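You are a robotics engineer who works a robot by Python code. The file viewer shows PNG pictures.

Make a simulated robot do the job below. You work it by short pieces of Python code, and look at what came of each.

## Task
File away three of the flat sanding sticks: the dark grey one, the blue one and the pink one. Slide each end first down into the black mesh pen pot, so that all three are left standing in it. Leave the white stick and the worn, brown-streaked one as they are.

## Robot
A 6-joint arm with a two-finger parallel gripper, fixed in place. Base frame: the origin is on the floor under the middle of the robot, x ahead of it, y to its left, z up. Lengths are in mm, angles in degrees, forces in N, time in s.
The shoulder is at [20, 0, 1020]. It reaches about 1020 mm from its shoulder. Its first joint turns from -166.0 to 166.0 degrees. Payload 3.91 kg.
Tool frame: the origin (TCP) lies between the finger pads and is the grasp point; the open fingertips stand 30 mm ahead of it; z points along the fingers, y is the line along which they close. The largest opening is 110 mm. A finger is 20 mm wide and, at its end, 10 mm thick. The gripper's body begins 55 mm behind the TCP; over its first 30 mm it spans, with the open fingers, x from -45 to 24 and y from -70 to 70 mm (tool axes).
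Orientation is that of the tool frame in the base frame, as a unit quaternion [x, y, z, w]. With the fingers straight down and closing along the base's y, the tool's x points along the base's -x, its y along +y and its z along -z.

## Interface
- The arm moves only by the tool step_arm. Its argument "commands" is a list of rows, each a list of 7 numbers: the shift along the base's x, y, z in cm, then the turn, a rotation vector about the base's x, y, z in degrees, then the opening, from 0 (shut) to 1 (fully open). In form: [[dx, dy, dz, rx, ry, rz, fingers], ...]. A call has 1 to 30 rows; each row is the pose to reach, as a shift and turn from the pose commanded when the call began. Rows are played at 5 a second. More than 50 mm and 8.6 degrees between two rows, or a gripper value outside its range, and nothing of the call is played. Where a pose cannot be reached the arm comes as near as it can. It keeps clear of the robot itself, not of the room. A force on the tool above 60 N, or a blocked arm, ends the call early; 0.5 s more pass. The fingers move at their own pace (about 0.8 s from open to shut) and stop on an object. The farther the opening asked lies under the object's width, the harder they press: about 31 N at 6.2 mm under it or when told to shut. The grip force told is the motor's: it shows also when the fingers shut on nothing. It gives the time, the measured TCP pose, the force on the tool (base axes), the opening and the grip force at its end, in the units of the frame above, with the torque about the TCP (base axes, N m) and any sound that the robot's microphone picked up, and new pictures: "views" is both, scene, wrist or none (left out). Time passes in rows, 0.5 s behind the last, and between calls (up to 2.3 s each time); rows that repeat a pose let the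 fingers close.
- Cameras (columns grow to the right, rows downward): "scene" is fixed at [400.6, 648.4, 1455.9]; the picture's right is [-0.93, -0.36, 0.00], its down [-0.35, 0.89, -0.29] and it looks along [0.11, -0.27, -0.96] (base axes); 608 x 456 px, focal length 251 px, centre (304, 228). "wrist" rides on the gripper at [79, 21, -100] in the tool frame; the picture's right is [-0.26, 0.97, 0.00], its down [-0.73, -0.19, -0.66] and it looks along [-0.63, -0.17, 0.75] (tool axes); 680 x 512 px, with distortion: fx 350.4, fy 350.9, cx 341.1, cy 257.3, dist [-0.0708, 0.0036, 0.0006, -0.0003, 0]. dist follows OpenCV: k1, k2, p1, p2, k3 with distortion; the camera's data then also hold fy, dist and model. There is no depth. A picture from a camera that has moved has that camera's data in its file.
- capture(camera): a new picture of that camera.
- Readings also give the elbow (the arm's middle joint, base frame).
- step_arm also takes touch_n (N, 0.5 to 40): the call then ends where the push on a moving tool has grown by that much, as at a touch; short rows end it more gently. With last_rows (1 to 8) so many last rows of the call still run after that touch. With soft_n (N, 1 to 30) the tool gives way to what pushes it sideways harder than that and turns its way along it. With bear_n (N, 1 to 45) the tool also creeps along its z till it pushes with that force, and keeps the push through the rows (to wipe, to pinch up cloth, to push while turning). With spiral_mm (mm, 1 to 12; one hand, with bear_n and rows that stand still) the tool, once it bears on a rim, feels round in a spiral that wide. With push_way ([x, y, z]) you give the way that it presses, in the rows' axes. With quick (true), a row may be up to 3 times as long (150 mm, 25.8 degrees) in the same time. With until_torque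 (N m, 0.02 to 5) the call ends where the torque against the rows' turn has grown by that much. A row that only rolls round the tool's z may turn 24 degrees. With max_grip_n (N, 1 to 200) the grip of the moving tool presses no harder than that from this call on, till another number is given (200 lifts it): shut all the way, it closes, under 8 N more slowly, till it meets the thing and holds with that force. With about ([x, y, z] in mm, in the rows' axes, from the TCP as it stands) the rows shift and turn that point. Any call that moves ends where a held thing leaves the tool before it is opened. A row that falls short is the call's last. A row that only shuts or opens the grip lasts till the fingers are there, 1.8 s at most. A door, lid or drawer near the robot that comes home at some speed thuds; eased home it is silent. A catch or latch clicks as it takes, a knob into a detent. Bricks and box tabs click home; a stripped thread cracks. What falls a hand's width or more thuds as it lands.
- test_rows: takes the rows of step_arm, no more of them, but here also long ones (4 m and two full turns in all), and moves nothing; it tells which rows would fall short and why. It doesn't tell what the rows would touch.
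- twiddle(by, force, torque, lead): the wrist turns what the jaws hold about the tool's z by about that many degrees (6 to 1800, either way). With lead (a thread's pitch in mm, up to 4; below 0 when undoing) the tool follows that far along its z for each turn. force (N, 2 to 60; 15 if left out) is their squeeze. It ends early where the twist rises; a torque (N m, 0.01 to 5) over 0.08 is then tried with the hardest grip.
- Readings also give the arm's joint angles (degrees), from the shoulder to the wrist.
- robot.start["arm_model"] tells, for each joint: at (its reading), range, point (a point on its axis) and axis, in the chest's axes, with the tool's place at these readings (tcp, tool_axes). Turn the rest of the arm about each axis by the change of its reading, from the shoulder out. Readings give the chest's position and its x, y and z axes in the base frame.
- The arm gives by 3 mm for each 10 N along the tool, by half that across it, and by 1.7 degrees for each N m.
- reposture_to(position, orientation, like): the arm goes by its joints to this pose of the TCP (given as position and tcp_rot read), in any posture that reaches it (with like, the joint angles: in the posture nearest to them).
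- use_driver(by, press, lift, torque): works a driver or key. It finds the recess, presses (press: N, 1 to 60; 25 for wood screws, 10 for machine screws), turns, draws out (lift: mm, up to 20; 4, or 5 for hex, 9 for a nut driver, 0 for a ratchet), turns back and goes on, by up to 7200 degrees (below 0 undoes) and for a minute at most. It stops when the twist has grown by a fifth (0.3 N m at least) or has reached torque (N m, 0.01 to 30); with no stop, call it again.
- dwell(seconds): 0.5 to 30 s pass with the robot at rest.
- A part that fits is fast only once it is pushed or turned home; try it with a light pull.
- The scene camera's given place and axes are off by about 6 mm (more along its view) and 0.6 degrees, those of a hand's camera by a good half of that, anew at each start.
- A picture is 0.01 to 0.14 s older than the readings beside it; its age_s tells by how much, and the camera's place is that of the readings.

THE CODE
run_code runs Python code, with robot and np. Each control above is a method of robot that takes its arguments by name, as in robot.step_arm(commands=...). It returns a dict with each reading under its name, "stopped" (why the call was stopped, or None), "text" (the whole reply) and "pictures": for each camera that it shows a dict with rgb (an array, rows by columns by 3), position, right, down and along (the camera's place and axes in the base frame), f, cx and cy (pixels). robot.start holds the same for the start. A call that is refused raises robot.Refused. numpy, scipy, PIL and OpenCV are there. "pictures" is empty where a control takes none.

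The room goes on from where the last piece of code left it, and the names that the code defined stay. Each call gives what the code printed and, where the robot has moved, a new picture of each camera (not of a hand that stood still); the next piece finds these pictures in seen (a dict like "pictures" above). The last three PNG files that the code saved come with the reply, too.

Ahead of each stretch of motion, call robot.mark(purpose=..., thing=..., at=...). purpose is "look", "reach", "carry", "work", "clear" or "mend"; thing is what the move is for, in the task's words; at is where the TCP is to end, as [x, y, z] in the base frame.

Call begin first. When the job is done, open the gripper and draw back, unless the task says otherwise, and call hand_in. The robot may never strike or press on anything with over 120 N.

Request:
begin()

```text
The code runs in /workdir/runs/start0.
time_s: 0.0
position: [225.0, 446.0, 985.7]
tcp_rot: [0.002, 1.0, 0.0, 0.0]
ft_force: [0.4, 0.3, 0.2]
wrist_torque: [0.0, 0.02, -0.02]
opening: 109.8
gripper_force: 0.1
joint angles: [-65.4, 25.7, 0.0, 93.3, 0.0, 60.9, 65.4]
elbow: [86.1, 140.1, 1410.0]
chest position: [0.4, -0.5, 1019.6]
chest axes: [[1.0, -0.0002, 0.0], [0.0002, 1.0, 0.0], [0.0, 0.0, 1.0]]
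at 0 s; pictures: scene, wrist
```

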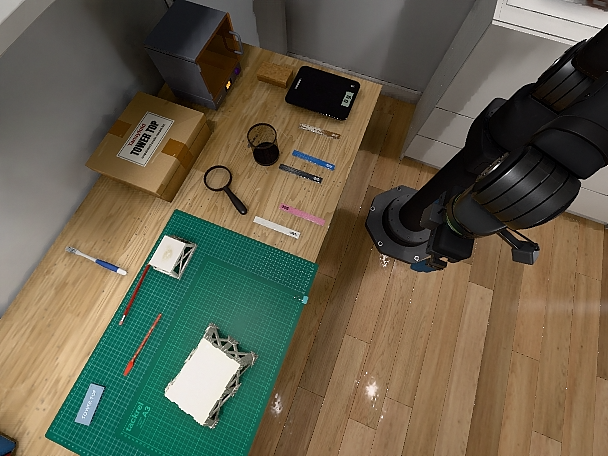

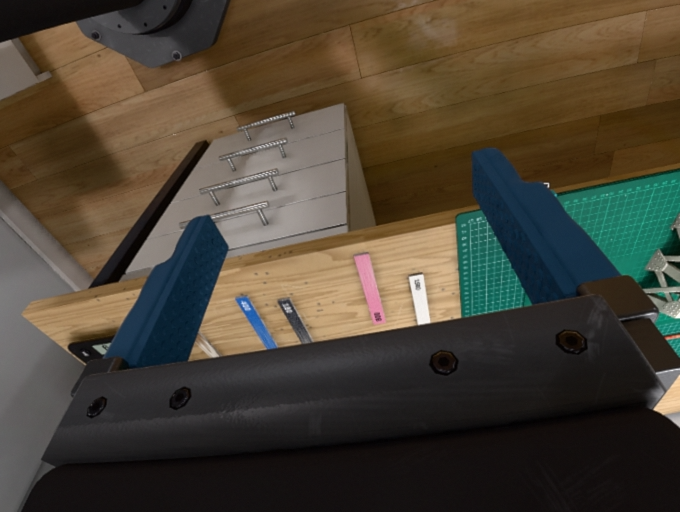

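```python
from PIL import Image
import cv2
s=robot.start
print({k:v for k,v in s.items() if k not in('pictures','text')})
for c,p in s['pictures'].items():
    print(c,{k:v for k,v in p.items() if k!='rgb'})
def crop(p,box,sc,name):
    im=Image.fromarray(p['rgb']).crop(box); im=im.resize((im.width*sc,im.height*sc),Image.BICUBIC); im.save(name)
S0=s['pictures']['scene'];W0=s['pictures']['wrist']
crop(S0,(230,105,360,250),7,'a.png')
crop(W0,(180,230,480,380),4,'b.png')
```

```text
{'stopped': None, 'time_s': 0.0, 'position': [225.0, 446.0, 985.7], 'tcp_rot': [0.002, 1.0, 0.0, 0.0], 'ft_force': [0.4, 0.3, 0.2], 'wrist_torque': [0.0, 0.02, -0.02], 'opening': 109.8, 'gripper_force': 0.1, 'joint angles': [-65.4, 25.7, 0.0, 93.3, 0.0, 60.9, 65.4], 'elbow': [86.1, 140.1, 1410.0], 'chest position': [0.4, -0.5, 1019.6], 'chest axes': [[1.0, -0.0002, 0.0], [0.0002, 1.0, 0.0], [0.0, 0.0, 1.0]], 'arm_model': {'at': [-65.37, 25.73, 0.0, 93.35, -0.02, 60.91, 65.43], 'range': [[-164.0, 164.0], [-84.0, 118.0], [0.0, 0.0], [2.0, 152.0], [-164.0, 164.0], [-115.0, 115.0], [-172.0, 172.0]], 'point': [[20.0, 0.0, -170.0], [20.0, 0.0, 0.0], [42.8, 49.7, 113.5], [84.7, 141.2, 391.4], [125.2, 229.6, 303.0], [224.3, 445.7, 170.8], [224.3, 445.7, 100.8]], 'axis': [[0.0, 0.0, -1.0], [-0.909, 0.4167, 0.0], [0.0, 0.0, 0.0], [-0.909, 0.4167, 0.0], [0.3642, 0.7945, -0.4859], [-0.9091, 0.4165, -0.0003], [0.0004, 0.0002, -1.0]], 'slides': [False, False, False, False, False, False, False], 'tcp': [224.4, 445.7, -34.2], 'tool_axes': [[-1.0, 0.0008, -0.0004], [0.0008, 1.0, 0.0002], [0.0004, 0.0002, -1.0]]}}
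scene {'position': array([ 400.6,  648.4, 1455.9]), 'right': array([-0.9314, -0.3641,  0.    ]), 'down': array([-0.3485,  0.8916, -0.289 ]), 'along': array([ 0.1052, -0.2691, -0.9573]), 'f': 251.1, 'cx': 304.0, 'cy': 228.0, 'age_s': 0.124}
wrist {'position': array([ 145.8,  466.8, 1086.6]), 'right': array([2.591e-01, 9.658e-01, 1.000e-04]), 'down': array([ 0.7297, -0.1957,  0.6552]), 'along': array([ 0.6328, -0.1696, -0.7555]), 'f': 350.4, 'cx': 341.1, 'cy': 257.3, 'fy': 350.9, 'dist': array([-0.0708,  0.0036,  0.0006, -0.0003,  0.    ]), 'model': 'radial', 'age_s': 0.13}
at 0 s; pictures: a.png, b.png
```

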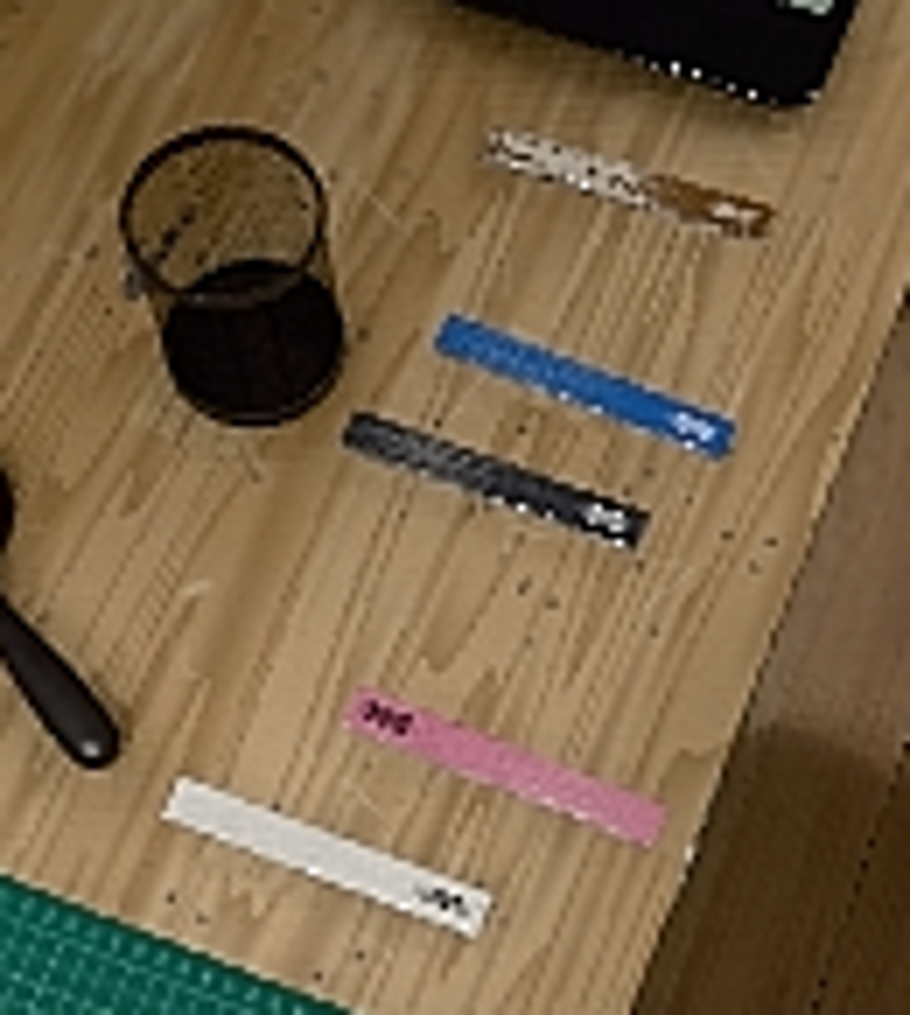

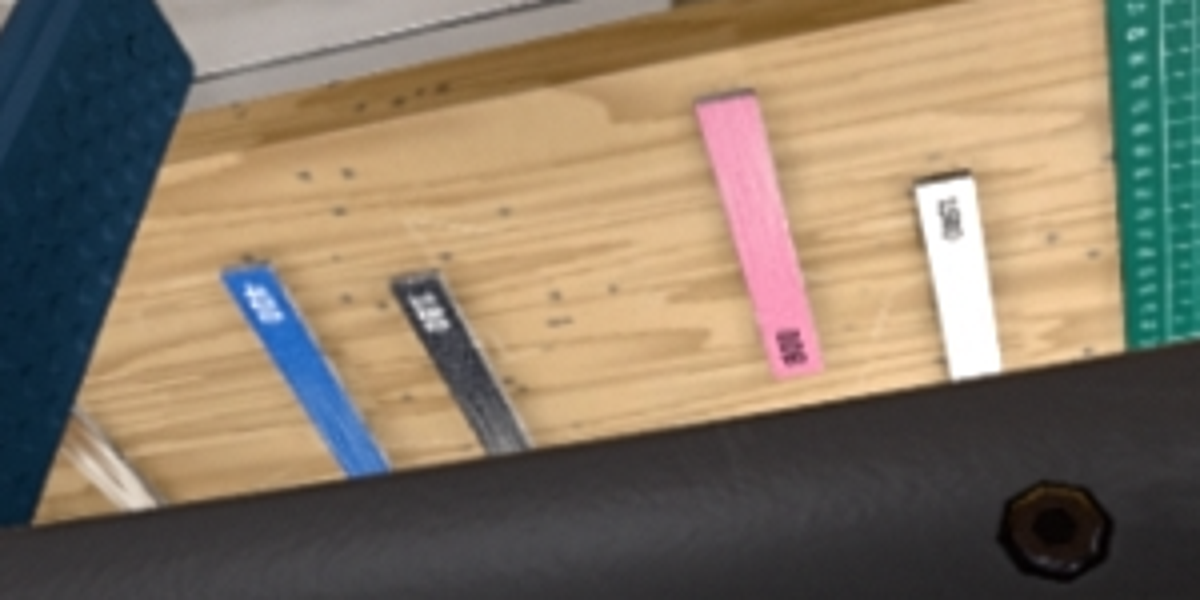

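```python
from scipy.spatial.transform import Rotation as Rot
def ray(p,u,v):
    if 'dist' in p:
        K=np.array([[p['f'],0,p['cx']],[0,p['fy'],p['cy']],[0,0,1]])
        x,y=cv2.undistortPoints(np.array([[[u,v]]],float),K,np.array(p['dist']))[0,0]
    else: x,y=(u-p['cx'])/p['f'],(v-p['cy'])/p['f']
    d=np.array(p['along'])+x*np.array(p['right'])+y*np.array(p['down'])
    return np.array(p['position'],float),d/np.linalg.norm(d)
def onz(p,u,v,z):
    o,d=ray(p,u,v); return o+d*(z-o[2])/d[2]
def tri(*obs):
    A=np.zeros((3,3));b=np.zeros(3);L=[]
    for p,u,v in obs:
        o,d=ray(p,u,v);M=np.eye(3)-np.outer(d,d);A+=M;b+=M@o;L.append((o,M))
    x=np.linalg.solve(A,b);return x,[round(float(np.linalg.norm(M@(x-o))),1) for o,M in L]
def proj(p,X):
    X=np.atleast_2d(X)-p['position'];z=X@p['along'];x=X@p['right']/z;y=X@p['down']/z
    if 'dist' in p:
        k1,k2,p1,p2,k3=p['dist'];r2=x*x+y*y;k=1+k1*r2+k2*r2*r2
        x,y=x*k+2*p1*x*y+p2*(r2+2*x*x),y*k+p1*(r2+2*y*y)+2*p2*x*y
    return np.c_[p['cx']+p['f']*x,p['cy']+p.get('fy',p['f'])*y]
np.set_printoptions(precision=1,suppress=True)
sa=lambda X,Y:(S0,230+X/7,105+Y/7); wb=lambda X,Y:(W0,180+X/4,230+Y/4)
for n,a,b in [('pink near',(660,826),(725,99)),('pink far',(350,703),(799,376)),('white near',(484,920),(944,181)),('blue near',(730,441),(247,270)),('grey near',(643,530),(416,282))]:
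    print(n,tri(sa(*a),wb(*b)))
print(tri((S0,383,85),(W0,24,313)))
```

```text
pink near (array([427.5, 416.3, 753.9]), [1.2, 1.2])
pink far (array([570.5, 412.5, 752.7]), [1.4, 1.4])
white near (array([481.7, 479.5, 752.5]), [0.0, 0.0])
blue near (array([460.9, 235.5, 754.3]), [2.3, 2.3])
grey near (array([481.7, 291.3, 754.5]), [2.2, 2.2])
(array([ 412.7, -142.2,  746.4]), [5.5, 5.5])
at 0 s; pictures: none, as the robot has not moved
```

```python
for n,a,b in [('pink',(660,826),(350,703)),('white',(484,918),(172,797)),('blue',(730,441),(442,331)),('grey',(643,530),(349,426)),('worn',(771,221),(486,143))]:
    A=onz(*sa(*a),754);B=onz(*sa(*b),754);d=B-A
    print(n,A,B,np.linalg.norm(d).round(1),np.degrees(np.arctan2(d[1],d[0])).round(1))
print('widths',np.linalg.norm(onz(*wb(696,104),754)-onz(*wb(755,94),754)),np.linalg.norm(onz(*wb(222,274),754)-onz(*wb(272,266),754)),np.linalg.norm(onz(*wb(391,286),754)-onz(*wb(440,278),754)))
def circ(P):
    P=np.array(P)[:,:2];A=np.c_[2*P,np.ones(len(P))];s=np.linalg.lstsq(A,(P**2).sum(1),rcond=None)[0];r=np.sqrt(s[2]+s[0]**2+s[1]**2);return s[:2],round(r,1),(np.linalg.norm(P-s[:2],axis=1)-r)
base=[(162,340),(180,392),(250,425),(310,398),(343,335),(325,283),(255,260),(190,290)]
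rim=[(124,220),(150,162),(225,131),(295,160),(323,215),(300,270),(225,303),(150,280)]
print(circ([onz(*sa(*b),752) for b in base]))
for z in (830,840,850,860): print(z,circ([onz(*sa(*b),z) for b in rim]))
# top-down map
def topdown(p,x0,x1,y0,y1,z,sc,name):
    xs=np.arange(x1,x0,-1/sc);ys=np.arange(y1,y0,-1/sc)
    X,Y=np.meshgrid(xs,ys,indexing='ij');uv=proj(p,np.c_[X.ravel(),Y.ravel(),np.full(X.size,z)]).reshape(*X.shape,2).astype(np.float32)-0.5
    im=cv2.remap(p['rgb'],uv[...,0],uv[...,1],cv2.INTER_CUBIC)
    st=100 if sc<2 else (50 if sc<3 else 20)
    for x in range(int(np.ceil(x0/st))*st,int(x1),st): 
        r=int((x1-x)*sc);cv2.line(im,(0,r),(15,r),(255,0,0),1);cv2.putText(im,str(x),(17,r+4),0,0.4,(255,0,0))
    for y in range(int(np.ceil(y0/st))*st,int(y1),st): 
        c=int((y1-y)*sc);cv2.line(im,(c,0),(c,15),(255,0,0),1);cv2.putText(im,str(y),(c-12,28),0,0.4,(255,0,0))
    if name: Image.fromarray(im).save(name)
    return im
topdown(S0,300,1100,-300,800,752,1,'a.png')
crop(S0,(235,110,295,175),14,'b.png')
```

```text
pink [427.8 415.1 754. ] [570.6 411.4 754. ] 142.8 -1.5
white [481.9 479.1 754. ] [623.9 478.  754. ] 142.1 -0.5
blue [460.8 232.7 754. ] [602.7 227.2 754. ] 142.1 -2.2
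grey [481.9 288.5 754. ] [623.3 288.1 754. ] 141.4 -0.2
worn [481.4 116.1 754. ] [621.8 124.3 754. ] 140.7 3.3
widths 18.73003588646523 19.03994446946223 18.30677646192585
(array([682. , 261.8]), np.float64(42.2), array([ 0. ,  0.1,  1.9, -1.8, -1.2,  1.7,  0.6, -1.5]))
830 (array([686.9, 255.3]), np.float64(41.8), array([-0.6,  0.2,  1. , -1.2,  0.2,  0.4,  0. ,  0.1]))
840 (array([682.4, 261.5]), np.float64(41.1), array([-0.6,  0.2,  1. , -1.2,  0.1,  0.4,  0. ,  0.1]))
850 (array([677.8, 267.8]), np.float64(40.5), array([-0.6,  0.2,  1. , -1.2,  0.1,  0.4,  0. ,  0.1]))
860 (array([673.2, 274.1]), np.float64(39.8), array([-0.6,  0.2,  0.9, -1.2,  0.1,  0.4,  0. ,  0.1]))
at 0 s; pictures: a.png, b.png
```

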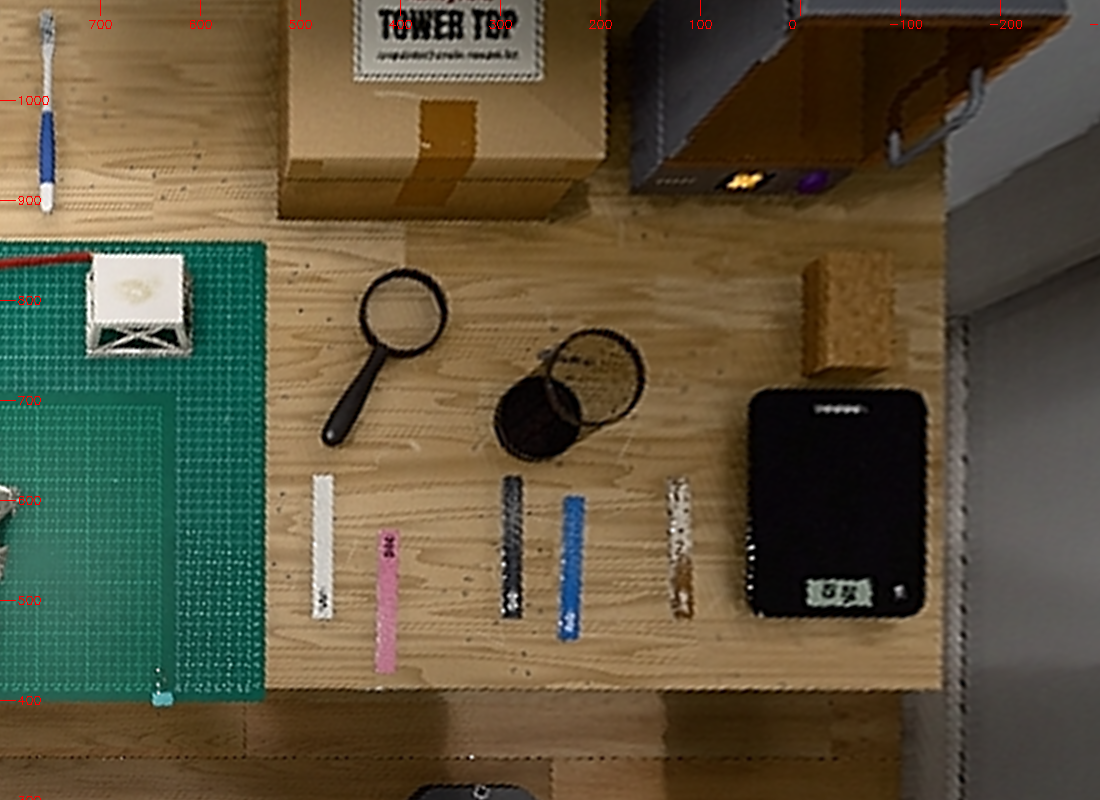

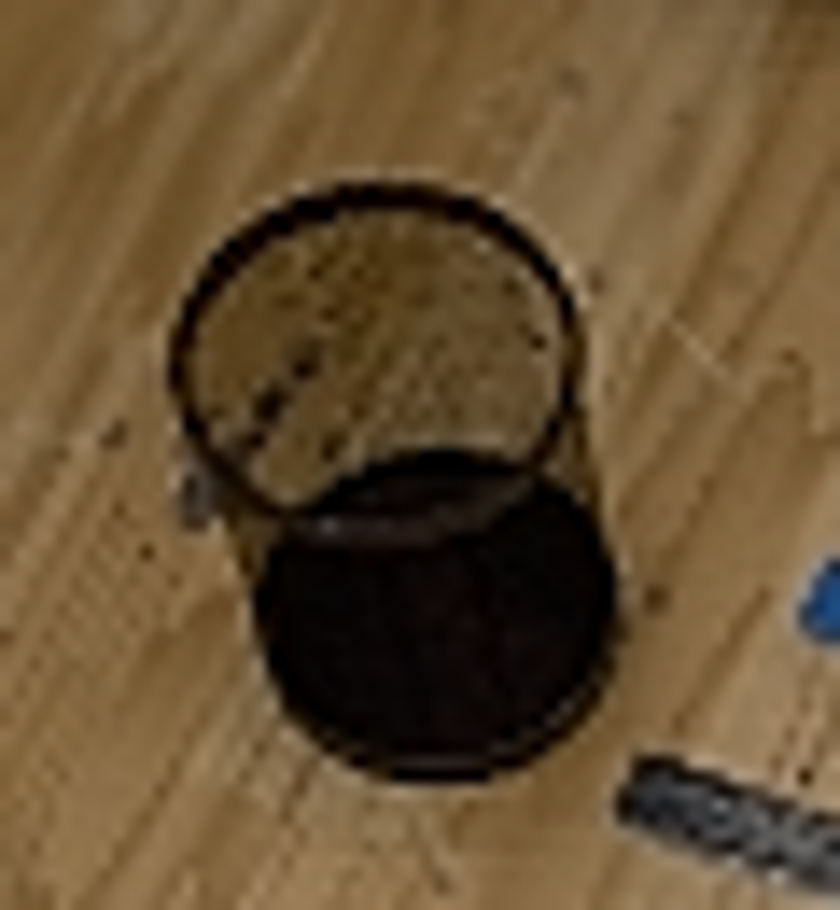

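```python
from scipy.optimize import least_squares
from scipy.spatial.transform import Slerp
am=s['arm_model'];CH=np.array(s['chest position'])
def fk(q):
    R=np.eye(3);t=np.zeros(3);pts=[]
    for i in range(7):
        p=np.array(am['point'][i]);pts.append(R@p+t+CH)
        if i==2: continue
        a=np.array(am['axis'][i]);Ri=Rot.from_rotvec(a/np.linalg.norm(a)*np.radians(q[i]-am['at'][i])).as_matrix()
        t=t+R@(p-Ri@p);R=R@Ri
    return R@np.array(am['tcp'])+t+CH,R@np.array(am['tool_axes']).T,pts
def ik(P,R,q0):
    idx=[0,1,3,4,5,6]
    def f(x):
        q=np.zeros(7);q[idx]=x;p,r,_=fk(q);return np.r_[p-P,300*Rot.from_matrix(r@R.as_matrix().T).as_rotvec()]
    r=least_squares(f,np.array(q0,float)[idx]);q=np.zeros(7);q[idx]=r.x;return q,np.linalg.norm(r.fun)
RD=Rot.from_quat([0,1,0,0])
def ori(tilt,yaw): return Rot.from_euler('z',yaw,degrees=True)*Rot.from_euler('y',-tilt,degrees=True)*RD
q0=s['joint angles']
POT=np.array([681,263.])
for al in (0,15,25):
    Rg=ori(al,0);G=np.array([10,0,30.])
    qg,e=ik(np.array([500,289,751])-Rg.apply(G),Rg,q0);print('alpha',al,qg,round(e,1))
    for yaw in (-45,-60,-75,-90):
        Rp=ori(al-82,yaw);u=np.array([np.cos(np.radians(yaw)),np.sin(np.radians(yaw))])
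        for z in (875,990):
            q,e=ik(np.r_[POT-25*u,z]-Rp.apply(G),Rp,qg);print('   ',yaw,z,q,round(e,1),fk(q)[2][5])
crop(W0,(150,195,260,300),8,'a.png');crop(W0,(450,135,560,240),8,'b.png');crop(S0,(390,160,560,290),6,'c.png')
```

```text
alpha 0 [-30.6  52.8   0.   83.9  -0.   43.3  30.6] 0.0
    -45 875 [ -8.1 102.6   0.   -8.4  77.  125.4  79. ] 3.1 [825.5 114.1 898.5]
    -45 990 [ -8.1  88.1   0.    4.8  77.9 125.9  80.5] 0.0 [ 828.9  115.2 1012.8]
    -60 875 [ -6.1  84.9   0.   28.9  72.3 108.1  61.7] 0.0 [785.6  81.9 897.8]
    -60 990 [ -6.1  74.5   0.   32.8  74.4 109.9  68.2] 0.0 [ 785.6   81.9 1012.8]
    -75 875 [-4.9 76.7  0.  47.1 77.7 93.8 55.1] 0.0 [735.2  61.  897.8]
    -75 990 [-4.9 66.2  0.  50.1 78.3 95.4 62.5] 0.0 [ 735.2   61.  1012.8]
    -90 875 [-4.7 70.5  0.  61.5 87.2 81.2 48.5] 0.0 [681.   53.9 897.8]
    -90 990 [-4.7 59.4  0.  64.2 85.9 81.7 57. ] 0.0 [ 681.    53.9 1012.8]
alpha 15 [-34.   49.2   0.   93.5 -19.2  26.1  50.5] 0.0
    -45 875 [ -8.9  89.2   0.   10.7  57.3 117.9  64.2] 0.0 [819.1 125.  957.6]
    -45 990 [ -8.9  80.8   0.   11.2  61.2 121.9  72. ] 0.0 [ 819.1  125.  1072.6]
    -60 875 [ -7.1  78.1   0.   34.   59.6 100.7  60.3] 0.0 [778.6  94.  957.6]
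    -60 990 [ -7.1  69.3   0.   34.3  61.3 104.9  67.9] 0.0 [ 778.6   94.  1072.6]
    -75 875 [-6.  70.6  0.  50.  65.8 85.7 58.5] 0.0 [731.6  74.4 957.6]
    -75 990 [-6.  61.3  0.  50.2 65.4 89.4 66.7] 0.0 [ 731.6   74.4 1072.6]
    -90 875 [-5.9 64.6  0.  63.2 74.7 71.7 55.9] 0.0 [681.   67.8 957.6]
    -90 990 [-5.9 54.6  0.  63.4 71.8 74.5 65.7] 0.0 [ 681.    67.8 1072.6]
alpha 25 [-36.6  48.4   0.   98.9 -50.9  19.   83.3] 0.0
    -45 875 [-10.   82.5   0.   19.2  47.4 111.2  59.4] 0.0 [806.6 137.5 994.6]
    -45 990 [-10.   75.6   0.   16.3  50.8 117.6  67.4] 0.0 [ 806.6  137.5 1109.6]
    -60 875 [-8.3 73.7  0.  37.3 51.5 95.4 60.6] 0.0 [769.8 109.3 994.6]
    -60 990 [ -8.3  65.9   0.   35.5  52.6 101.3  68.3] 0.0 [ 769.8  109.3 1109.6]
    -75 875 [-7.4 67.   0.  51.4 57.4 80.7 62.1] 0.0 [727.   91.5 994.6]
    -75 990 [-7.4 58.5  0.  49.9 56.4 86.2 70.5] 0.0 [ 727.    91.5 1109.6]
    -90 875 [-7.4 61.4  0.  63.3 65.1 66.5 62.8] 0.0 [681.   85.5 994.6]
    -90 990 [-7.4 52.2  0.  61.9 61.4 71.2 72.9] 0.0 [ 681.    85.5 1109.6]
at 0 s; pictures: a.png, b.png, c.png
```

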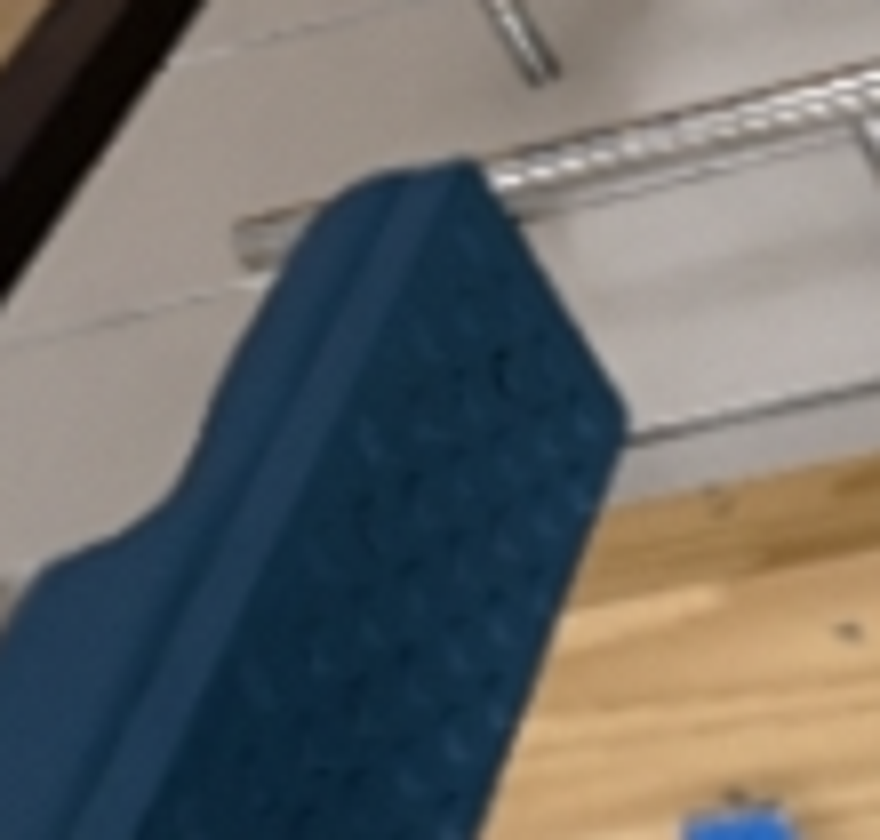

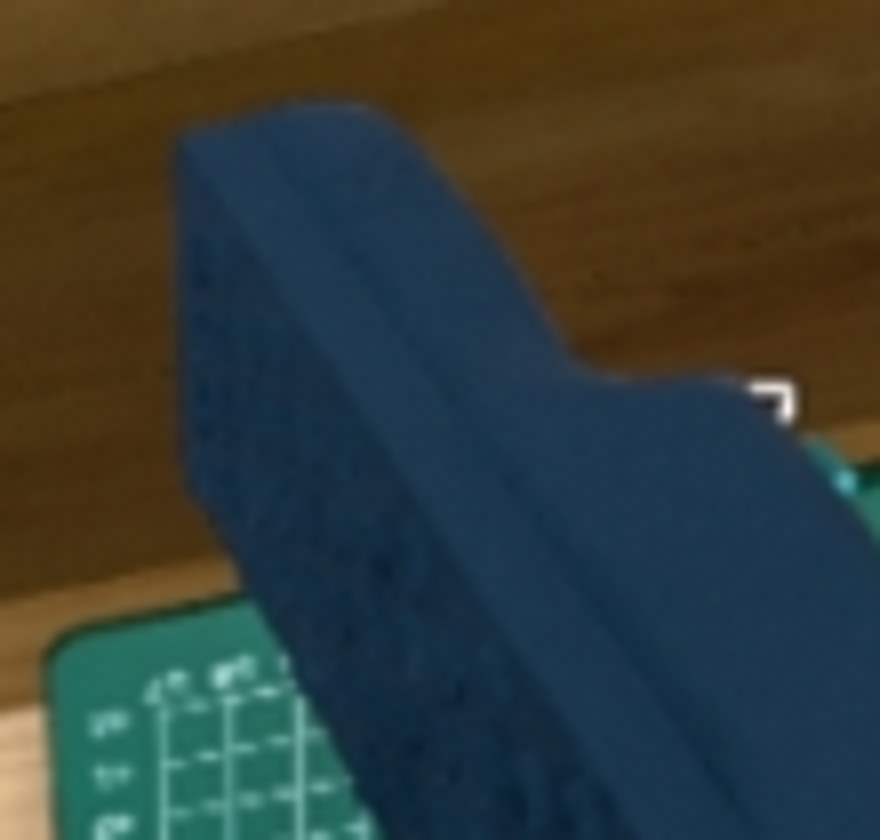

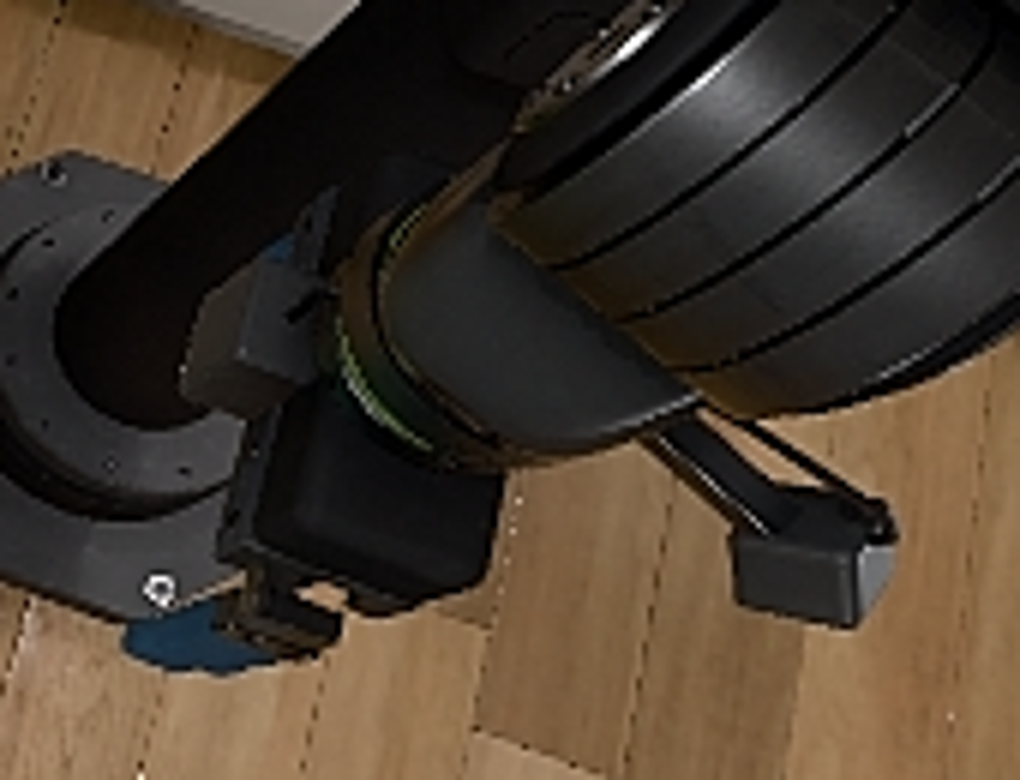

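```python
G=np.array([10,0,30.])   # lower fingertip corner, tool frame
cur={'P':np.array(s['position']),'R':Rot.from_quat(s['tcp_rot']),'g':110.}
def bez(pts,t):
    pts=[np.array(p,float) for p in pts]
    while len(pts)>1: pts=[a*(1-t)+b*t for a,b in zip(pts,pts[1:])]
    return pts[0]
def ease(t,a=0.25):
    v=1/(1-a)
    return 0.5*v*t*t/a if t<a else (1-0.5*v*(1-t)**2/a if t>1-a else v*(t-a/2))
def ramp(t,a,b): return float(np.clip((t-a)/(b-a),0,1))
def slerp(A,B,t): return Rot.from_rotvec((B*A.inv()).as_rotvec()*t)*A
def rows_of(poses):
    return [[*((P-cur['P'])/10),*np.degrees((R*cur['R'].inv()).as_rotvec()),g/110] for P,R,g in poses]
def steps(poses):
    L=[(cur['P'],cur['R'],0)]+poses
    return max(np.linalg.norm(b[0]-a[0]) for a,b in zip(L,L[1:])),max(np.degrees((b[1]*a[1].inv()).magnitude()) for a,b in zip(L,L[1:]))
def play(poses,**k):
    global last
    r=robot.step_arm(commands=[[float(x) for x in w] for w in rows_of(poses)],**k);last=r
    if r['stopped']: cur.update(P=np.array(r['position']),R=Rot.from_quat(r['tcp_rot']),g=poses[-1][2])
    else: cur.update(P=poses[-1][0],R=poses[-1][1],g=poses[-1][2])
    print(r['text']);print('cmd',poses[-1][0],'tip',np.array(r['position'])+Rot.from_quat(r['tcp_rot']).apply(G))
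    return r
def tip(): return cur['P']+cur['R'].apply(G)
Rg=ori(15,-0.2);T=np.array([497,289.5,751])
A=tip();B=T+[-6,0,45]
N=14;poses=[]
for i in range(1,N+1):
    t=ease(i/N);R=slerp(cur['R'],Rg,t)
    poses.append((bez([A,A+(B-A)*[.4,.4,.15],B+[-40,15,75],B],t)-R.apply(G),R,110+(40-110)*ramp(i/N,0,0.6)))
print(steps(poses))
robot.mark(purpose='reach',thing='dark grey sanding stick',at=[float(x) for x in T-Rg.apply(G)])
r=play(poses)
```

```text
(np.float64(38.1141869996832), np.float64(1.4285741167174442))
time_s: 3.3
position: [493.4, 289.9, 828.7]
tcp_rot: [-0.001, 0.992, 0.001, 0.128]
ft_force: [0.4, 0.4, -0.5]
wrist_torque: [0.03, 0.0, -0.03]
opening: 40.1
gripper_force: 0.2
joint angles: [-34.4, 43.5, 0.0, 94.9, -16.2, 30.3, 47.5]
elbow: [243.2, 150.6, 1345.4]
joints allow a turn about the tool's z of: [120.0, -220.0]
chest position: [0.4, -0.5, 1019.6]
chest axes: [[1.0, 0.0, 0.0], [0.0, 1.0, 0.0], [0.0, 0.0, 1.0]]
cmd [492.9 289.5 827.6] tip [491.3 289.9 797.1]
at 3 s; pictures: scene, wrist
```

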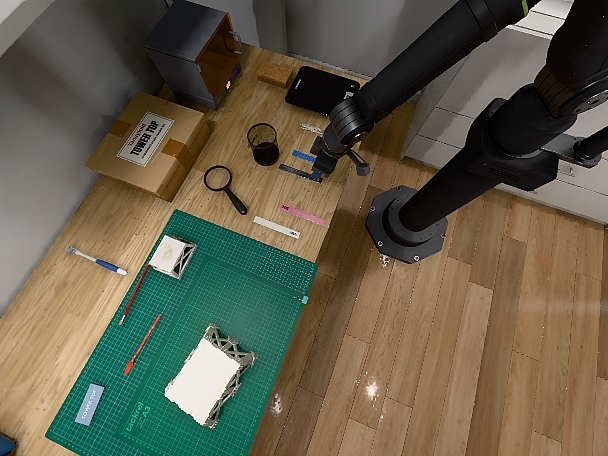

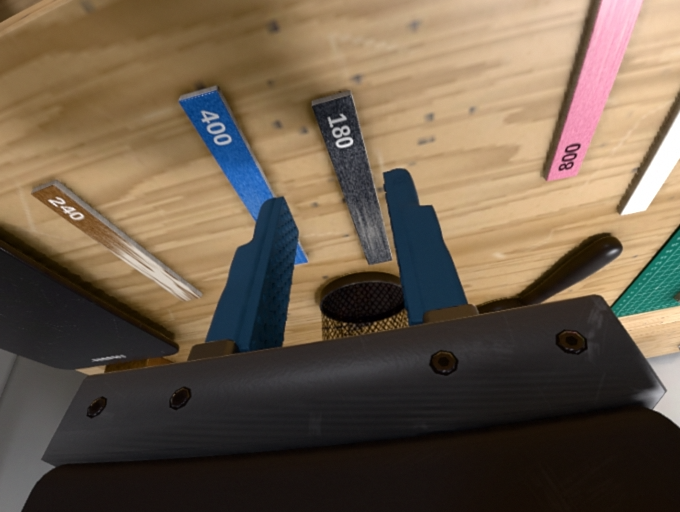

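```python
W1=seen['wrist'];S1=seen['scene']
print({k:v for k,v in W1.items() if k!='rgb'})
crop(W1,(165,70,425,345),4,'a.png')
topdown(W1,430,740,180,450,754,3,'b.png')
crop(W1,(295,80,375,140),12,'c.png')
Pm=np.array(r['position']);Rm=Rot.from_quat(r['tcp_rot'])
print((proj(W1,Pm+Rm.apply([[10,20,30],[10,-20,30],[-10,-20,30]]))-[165,70])*4)
```

```text
{'position': array([391.7, 310.7, 904.5]), 'right': array([0.2, 1. , 0.1]), 'down': array([ 0.5, -0.2,  0.8]), 'along': array([ 0.8, -0.2, -0.6]), 'f': 350.4, 'cx': 341.1, 'cy': 257.3, 'fy': 350.9, 'dist': array([-0.1,  0. ,  0. , -0. ,  0. ]), 'model': 'radial', 'age_s': 0.123}
[[869.  415. ]
 [497.8 503.6]
 [558.6 649.5]]
at 3 s; pictures: a.png, b.png, c.png
```

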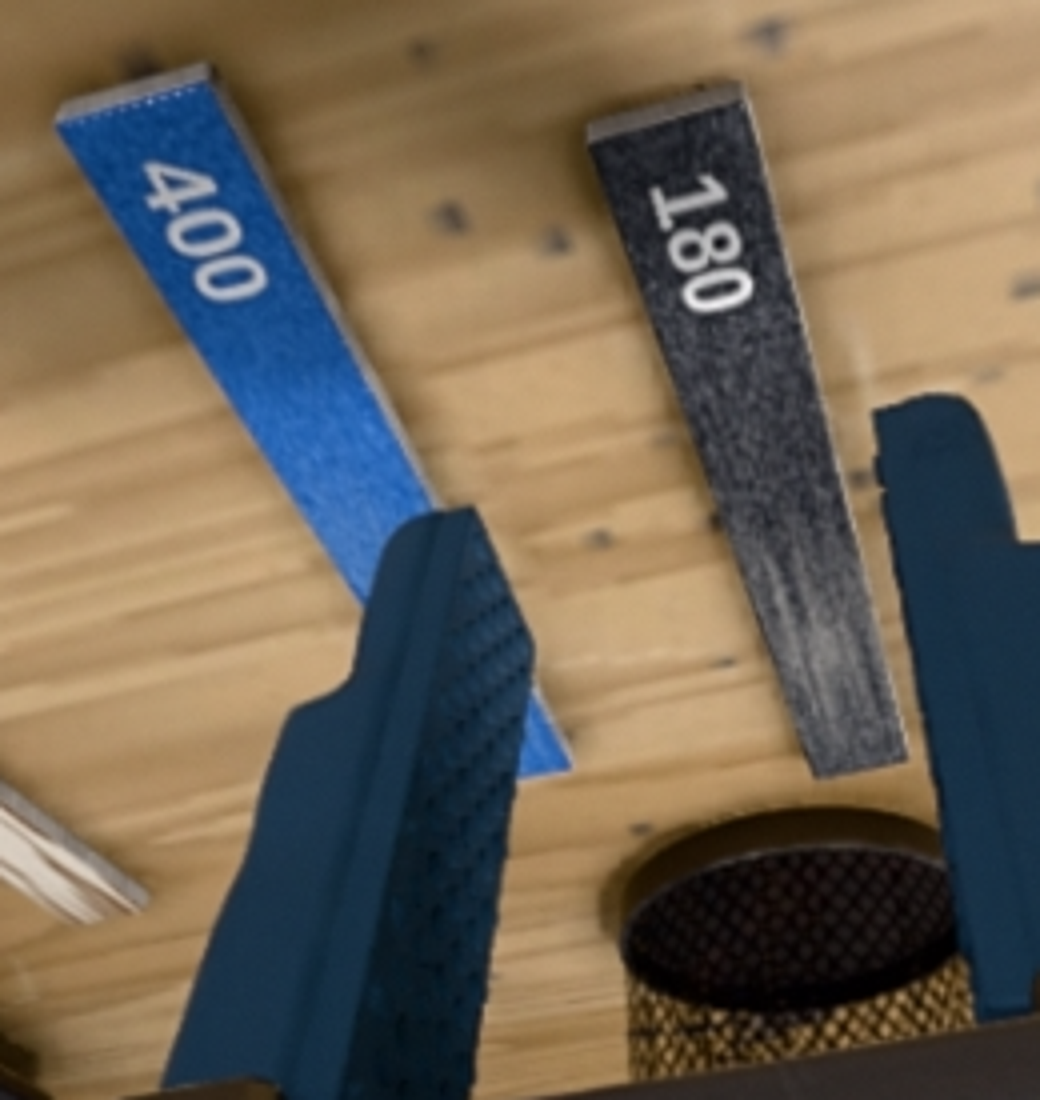

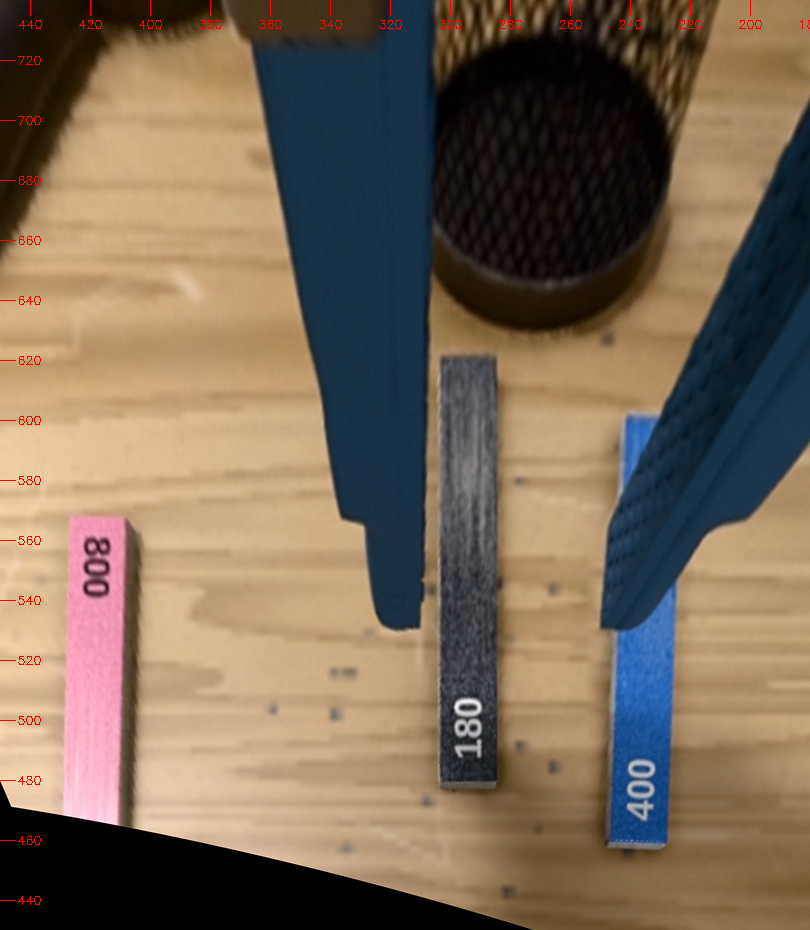

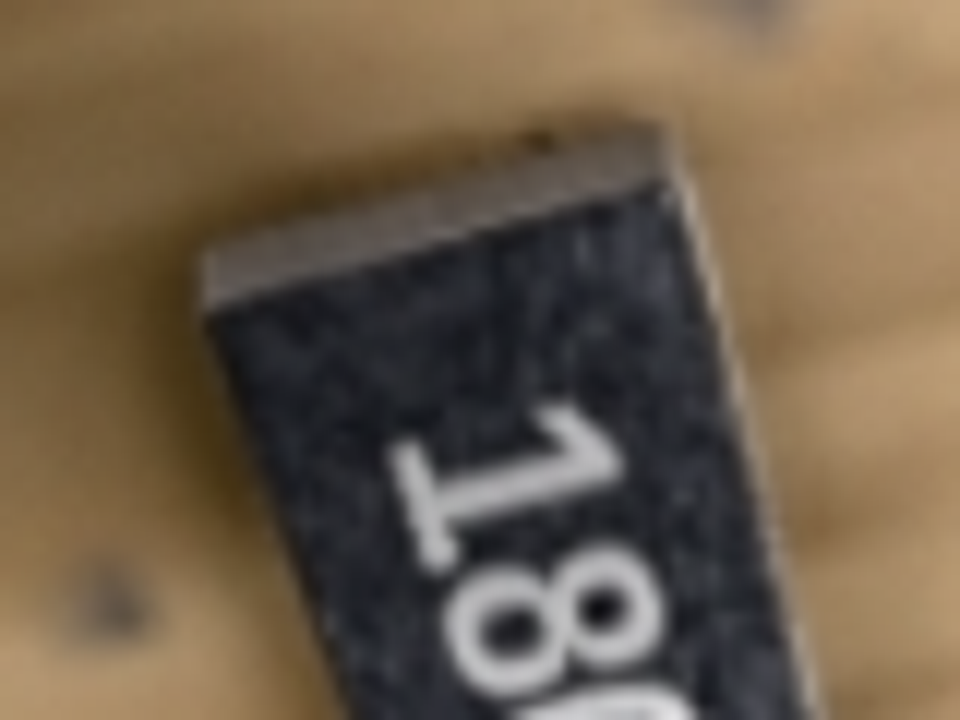

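```python
w1=lambda X,Y:(W1,165+X/4,70+Y/4)
for n,a,b in [('grey n-',(589,145),(391,286)),('grey n+',(743,100),(438,279)),('blue n-',(56,126),(222,275)),('blue n+',(213,81),(270,267))]:
    print(n,tri(w1(*a),wb(*b)),onz(*w1(*a),754),onz(*wb(*b),754))
print('pink far',tri((W1,564,178.5),wb(799,376)),onz(W1,564,178.5,754),onz(*wb(799,376),754),onz(*wb(725,99),754))
print('far',onz(*w1(816,779),754),onz(*w1(905,760),754),onz(*w1(571,768),754))
a=onz(W1,295+435/12,80+248/12,754);o,d=ray(W1,295+433/12,80+187/12);print('thick',a,o+d*(a[0]-o[0])/d[0])
print('pot',circ([onz(*w1(*b),750) for b in [(628,885),(660,850),(720,820),(800,806),(880,812),(935,828)]]))
print('pot band',circ([onz(*w1(*b),760) for b in [(623,935),(660,890),(720,860),(800,846),(880,848),(940,865),(650,975),(720,1005),(800,1010),(880,995),(950,960)]]))
for uv,xz in [((873,412),(10,30)),((472,507),(10,30)),((535,648),(-10,30))]:
    o,d=ray(*w1(*uv));o=Rm.inv().apply(o-Pm);d=Rm.inv().apply(d);print(o+d*(30-o[2])/d[2])
```

```text
grey n- (array([478.9, 285.1, 755.9]), [0.1, 0.1]) [479.9 284.7 754. ] [481.  284.1 754. ]
grey n+ (array([477.3, 303.6, 758.3]), [0.2, 0.2]) [479.6 303.3 754. ] [481.8 301.6 754. ]
blue n- (array([458.1, 229.6, 756.4]), [0.3, 0.3]) [459.2 228.  754. ] [460.4 228.3 754. ]
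blue n+ (array([458.8, 248.3, 756.3]), [0.1, 0.1]) [459.9 247.4 754. ] [460.9 246.6 754. ]
pink far (array([561.5, 414.9, 759.6]), [0.3, 0.3]) [568.5 419.1 754. ] [568.1 414.  754. ] [426.8 417.5 754. ]
far [621.2 285.  754. ] [620.7 302.8 754. ] [601.2 241.3 754. ]
thick [479.8 293.9 754. ] [479.8 294.1 749.7]
pot (array([674.6, 270.5]), np.float64(39.5), array([-0.1, -0.1,  0.4, -0. , -0.7,  0.4]))
pot band (array([674.2, 271.5]), np.float64(39.9), array([ 0.9,  0.4,  0.8, -0.2, -0.6, -0.6, -1.6, -0.8,  0.6,  0.7,  0.2]))
[10.2 20.5 30. ]
[ 10.3 -22.8  30. ]
[ -9.1 -22.5  30. ]
at 3 s; pictures: none, as the robot has not moved
```

```python
T=np.array([493,294.6,751]);
robot.mark(purpose='reach',thing='dark grey sanding stick',at=[float(x) for x in T-Rg.apply(G)])
A=tip();B=np.r_[T[:2],761]
poses=[(bez([A,B+[0,0,15],B],t)-Rg.apply(G),Rg,40) for t in (0.2,0.55,0.85,1)]
r=play(poses)
poses=[(np.r_[T[:2],z]-Rg.apply(G),Rg,40) for z in np.arange(759.5,745,-1.2)]
r=play(poses,touch_n=2.5)
```

```text
time_s: 4.5
position: [493.6, 294.1, 792.8]
tcp_rot: [-0.002, 0.991, 0.0, 0.131]
ft_force: [-0.5, -0.6, 0.0]
wrist_torque: [0.0, -0.03, 0.01]
opening: 40.1
gripper_force: 0.1
joint angles: [-35.0, 47.8, 0.0, 94.1, -19.2, 27.0, 51.3]
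elbow: [258.6, 165.7, 1326.6]
joints allow a turn about the tool's z of: [120.0, -220.0]
chest position: [0.4, -0.5, 1019.6]
chest axes: [[1.0, 0.0, 0.0], [0.0, 1.0, 0.0], [0.0, 0.0, 1.0]]
cmd [494.9 294.6 792.6] tip [491.7 294.1 761.2]
time_s: 7.3
position: [494.8, 294.8, 782.5]
tcp_rot: [-0.002, 0.991, 0.0, 0.131]
ft_force: [-0.5, 0.3, -0.2]
wrist_torque: [-0.01, -0.01, -0.01]
opening: 40.1
gripper_force: 0.1
joint angles: [-35.0, 49.1, 0.0, 94.0, -20.0, 26.0, 52.1]
elbow: [263.6, 170.0, 1317.8]
joints allow a turn about the tool's z of: [120.0, -220.0]
chest position: [0.4, -0.5, 1019.6]
chest axes: [[1.0, 0.0, 0.0], [0.0, 1.0, 0.0], [0.0, 0.0, 1.0]]
stopped in row 11: the force on the tool changed by as much as was asked; the commanded pose now lies on the row's line, as far along as the tool got
cmd [494.9 294.6 776.7] tip [492.9 294.8 750.9]
at 7 s; pictures: scene, wrist
```

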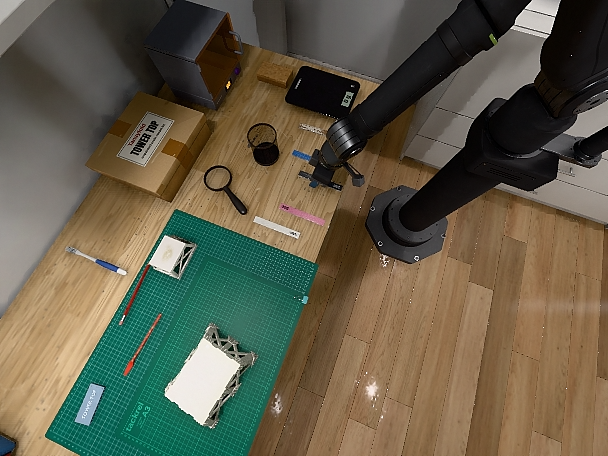

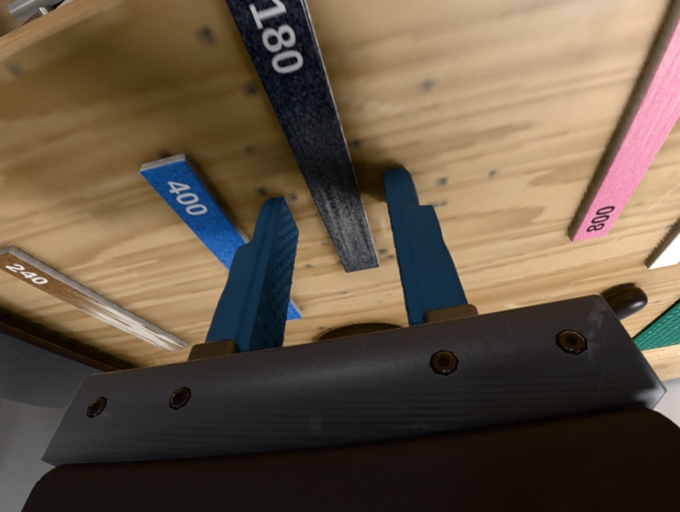

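```python
W2=seen['wrist'];S2=seen['scene']
W2b=robot.capture(camera='wrist')['pictures']['wrist']
print(np.abs(W2b['rgb'].astype(int)-W2['rgb']).mean())
topdown(W2b,390,700,180,450,755,3,'a.png')
crop(S2,(230,105,380,250),7,'b.png')
crop(W2b,(200,0,460,350),3,'c.png')
```

```text
3.0904861749387256
at 7 s; pictures: a.png, b.png, c.png
```

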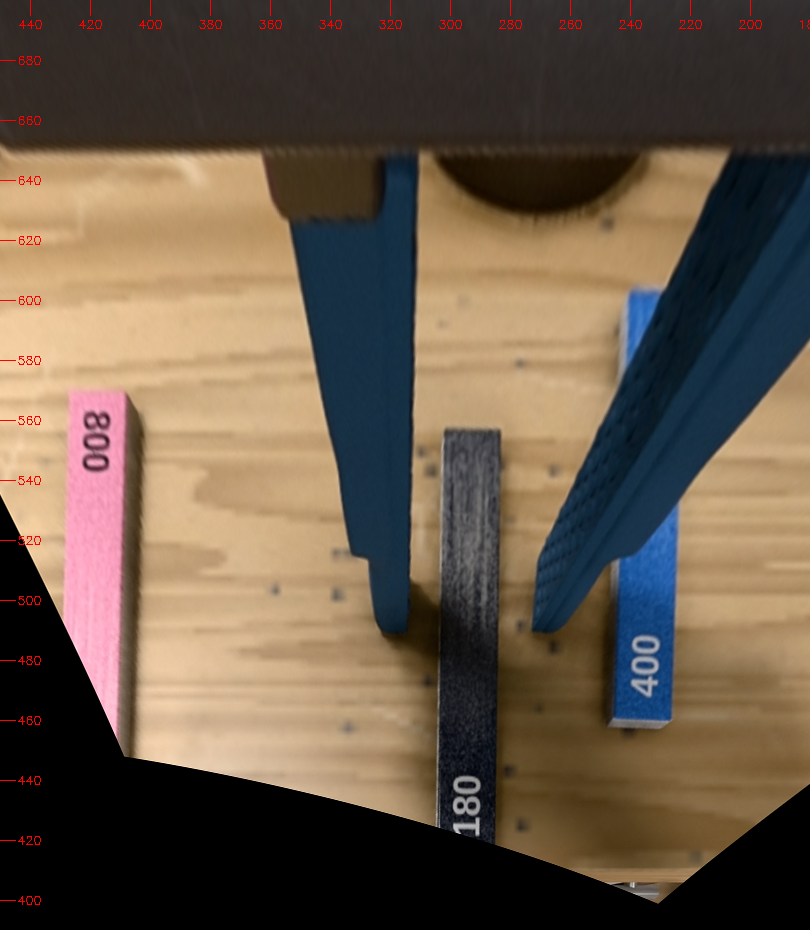

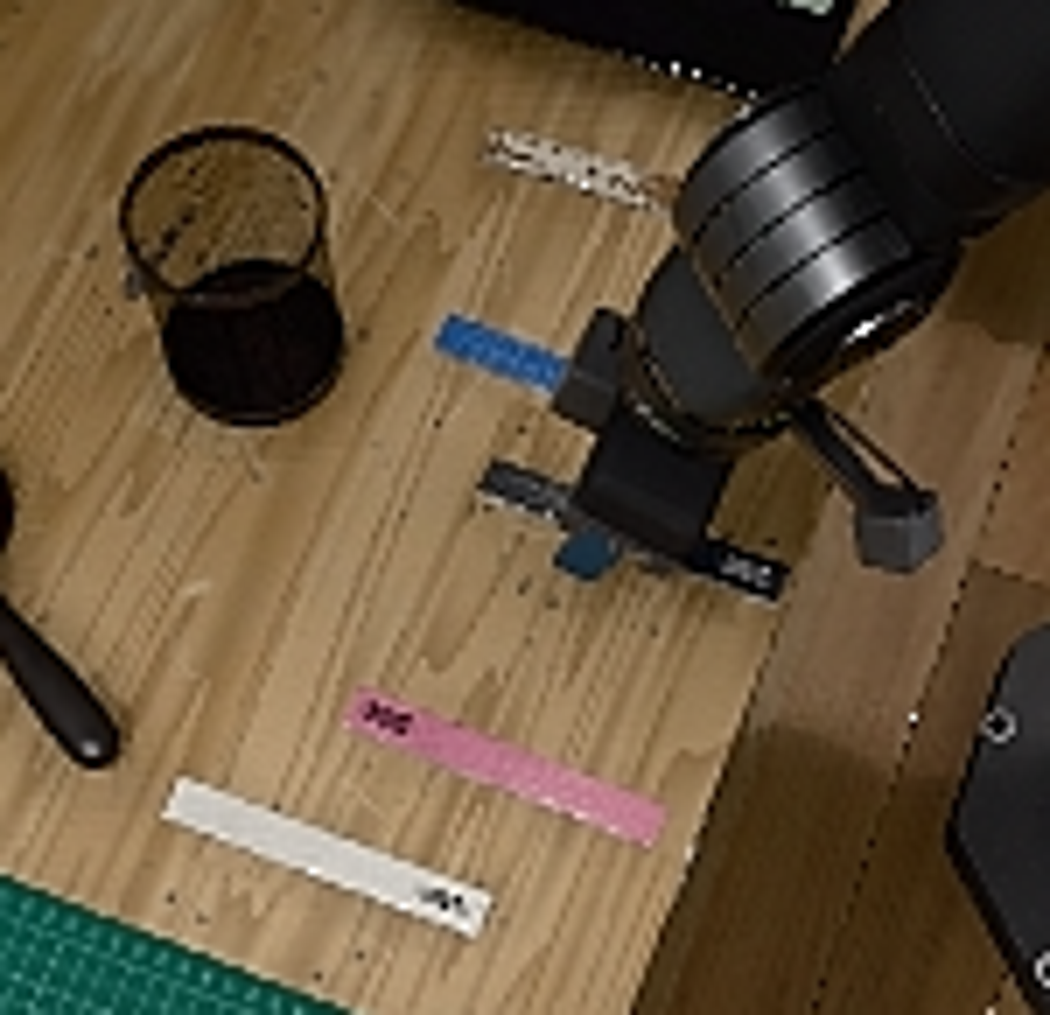

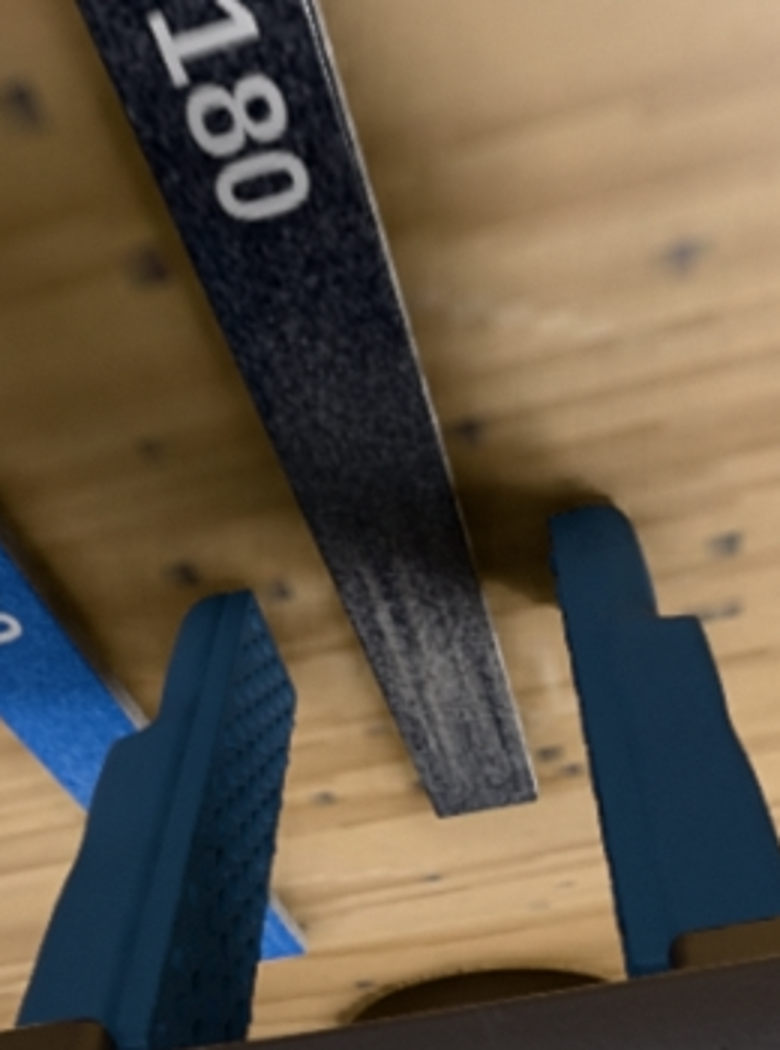

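```python
cur['R']=Rg;cur['P']=np.r_[(T-Rg.apply(G))[:2],cur['P'][2]]
R1=ori(15,-0.8);T=np.array([430.5,295.4,751])
robot.mark(purpose='mend',thing='dark grey sanding stick',at=[float(x) for x in T-R1.apply(G)])
A=tip();B=np.r_[T[:2],755.5]
poses=[]
for i in range(1,6):
    t=ease(i/5);R=slerp(Rg,R1,t);poses.append((bez([A,A+[-5,0,12],B+[5,0,8],B],t)-R.apply(G),R,40))
r=play(poses)
def touchdown(T,R,z0,g=40):
    poses=[(np.r_[T[:2],z]-R.apply(G),R,g) for z in np.arange(z0-1.3,745.5,-1.3)]
    r=play(poses,touch_n=2.5)
    cur['R']=R;cur['P']=np.r_[poses[0][0][:2],cur['P'][2]];return r
r=touchdown(T,R1,755.5)
```

```text
time_s: 8.6
position: [432.3, 294.2, 788.0]
tcp_rot: [0.004, 0.991, -0.001, 0.131]
ft_force: [-0.9, -0.2, 0.4]
wrist_torque: [0.03, 0.01, -0.01]
opening: 40.1
gripper_force: 0.2
joint angles: [-39.5, 44.9, 0.0, 102.5, -25.4, 23.1, 62.5]
elbow: [232.4, 173.9, 1337.2]
joints allow a turn about the tool's z of: [110.0, -230.0]
chest position: [0.4, -0.5, 1019.6]
chest axes: [[1.0, 0.0, 0.0], [0.0, 1.0, 0.0], [0.0, 0.0, 1.0]]
cmd [432.4 295.4 787.1] tip [430.4 294.2 756.4]
time_s: 10.2
position: [431.1, 295.9, 782.5]
tcp_rot: [0.004, 0.991, -0.001, 0.131]
ft_force: [-0.7, 0.0, 0.3]
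wrist_torque: [-0.01, 0.0, 0.01]
opening: 40.1
gripper_force: 0.0
joint angles: [-39.5, 45.6, 0.0, 102.5, -25.9, 22.5, 63.1]
elbow: [234.1, 179.8, 1333.9]
joints allow a turn about the tool's z of: [110.0, -230.0]
chest position: [0.4, -0.5, 1019.6]
chest axes: [[1.0, 0.0, 0.0], [0.0, 1.0, 0.0], [0.0, 0.0, 1.0]]
stopped in row 6: the force on the tool changed by as much as was asked; the commanded pose now lies on the row's line, as far along as the tool got
cmd [432.4 295.4 778. ] tip [429.2 295.9 750.9]
at 10 s; pictures: scene, wrist
```

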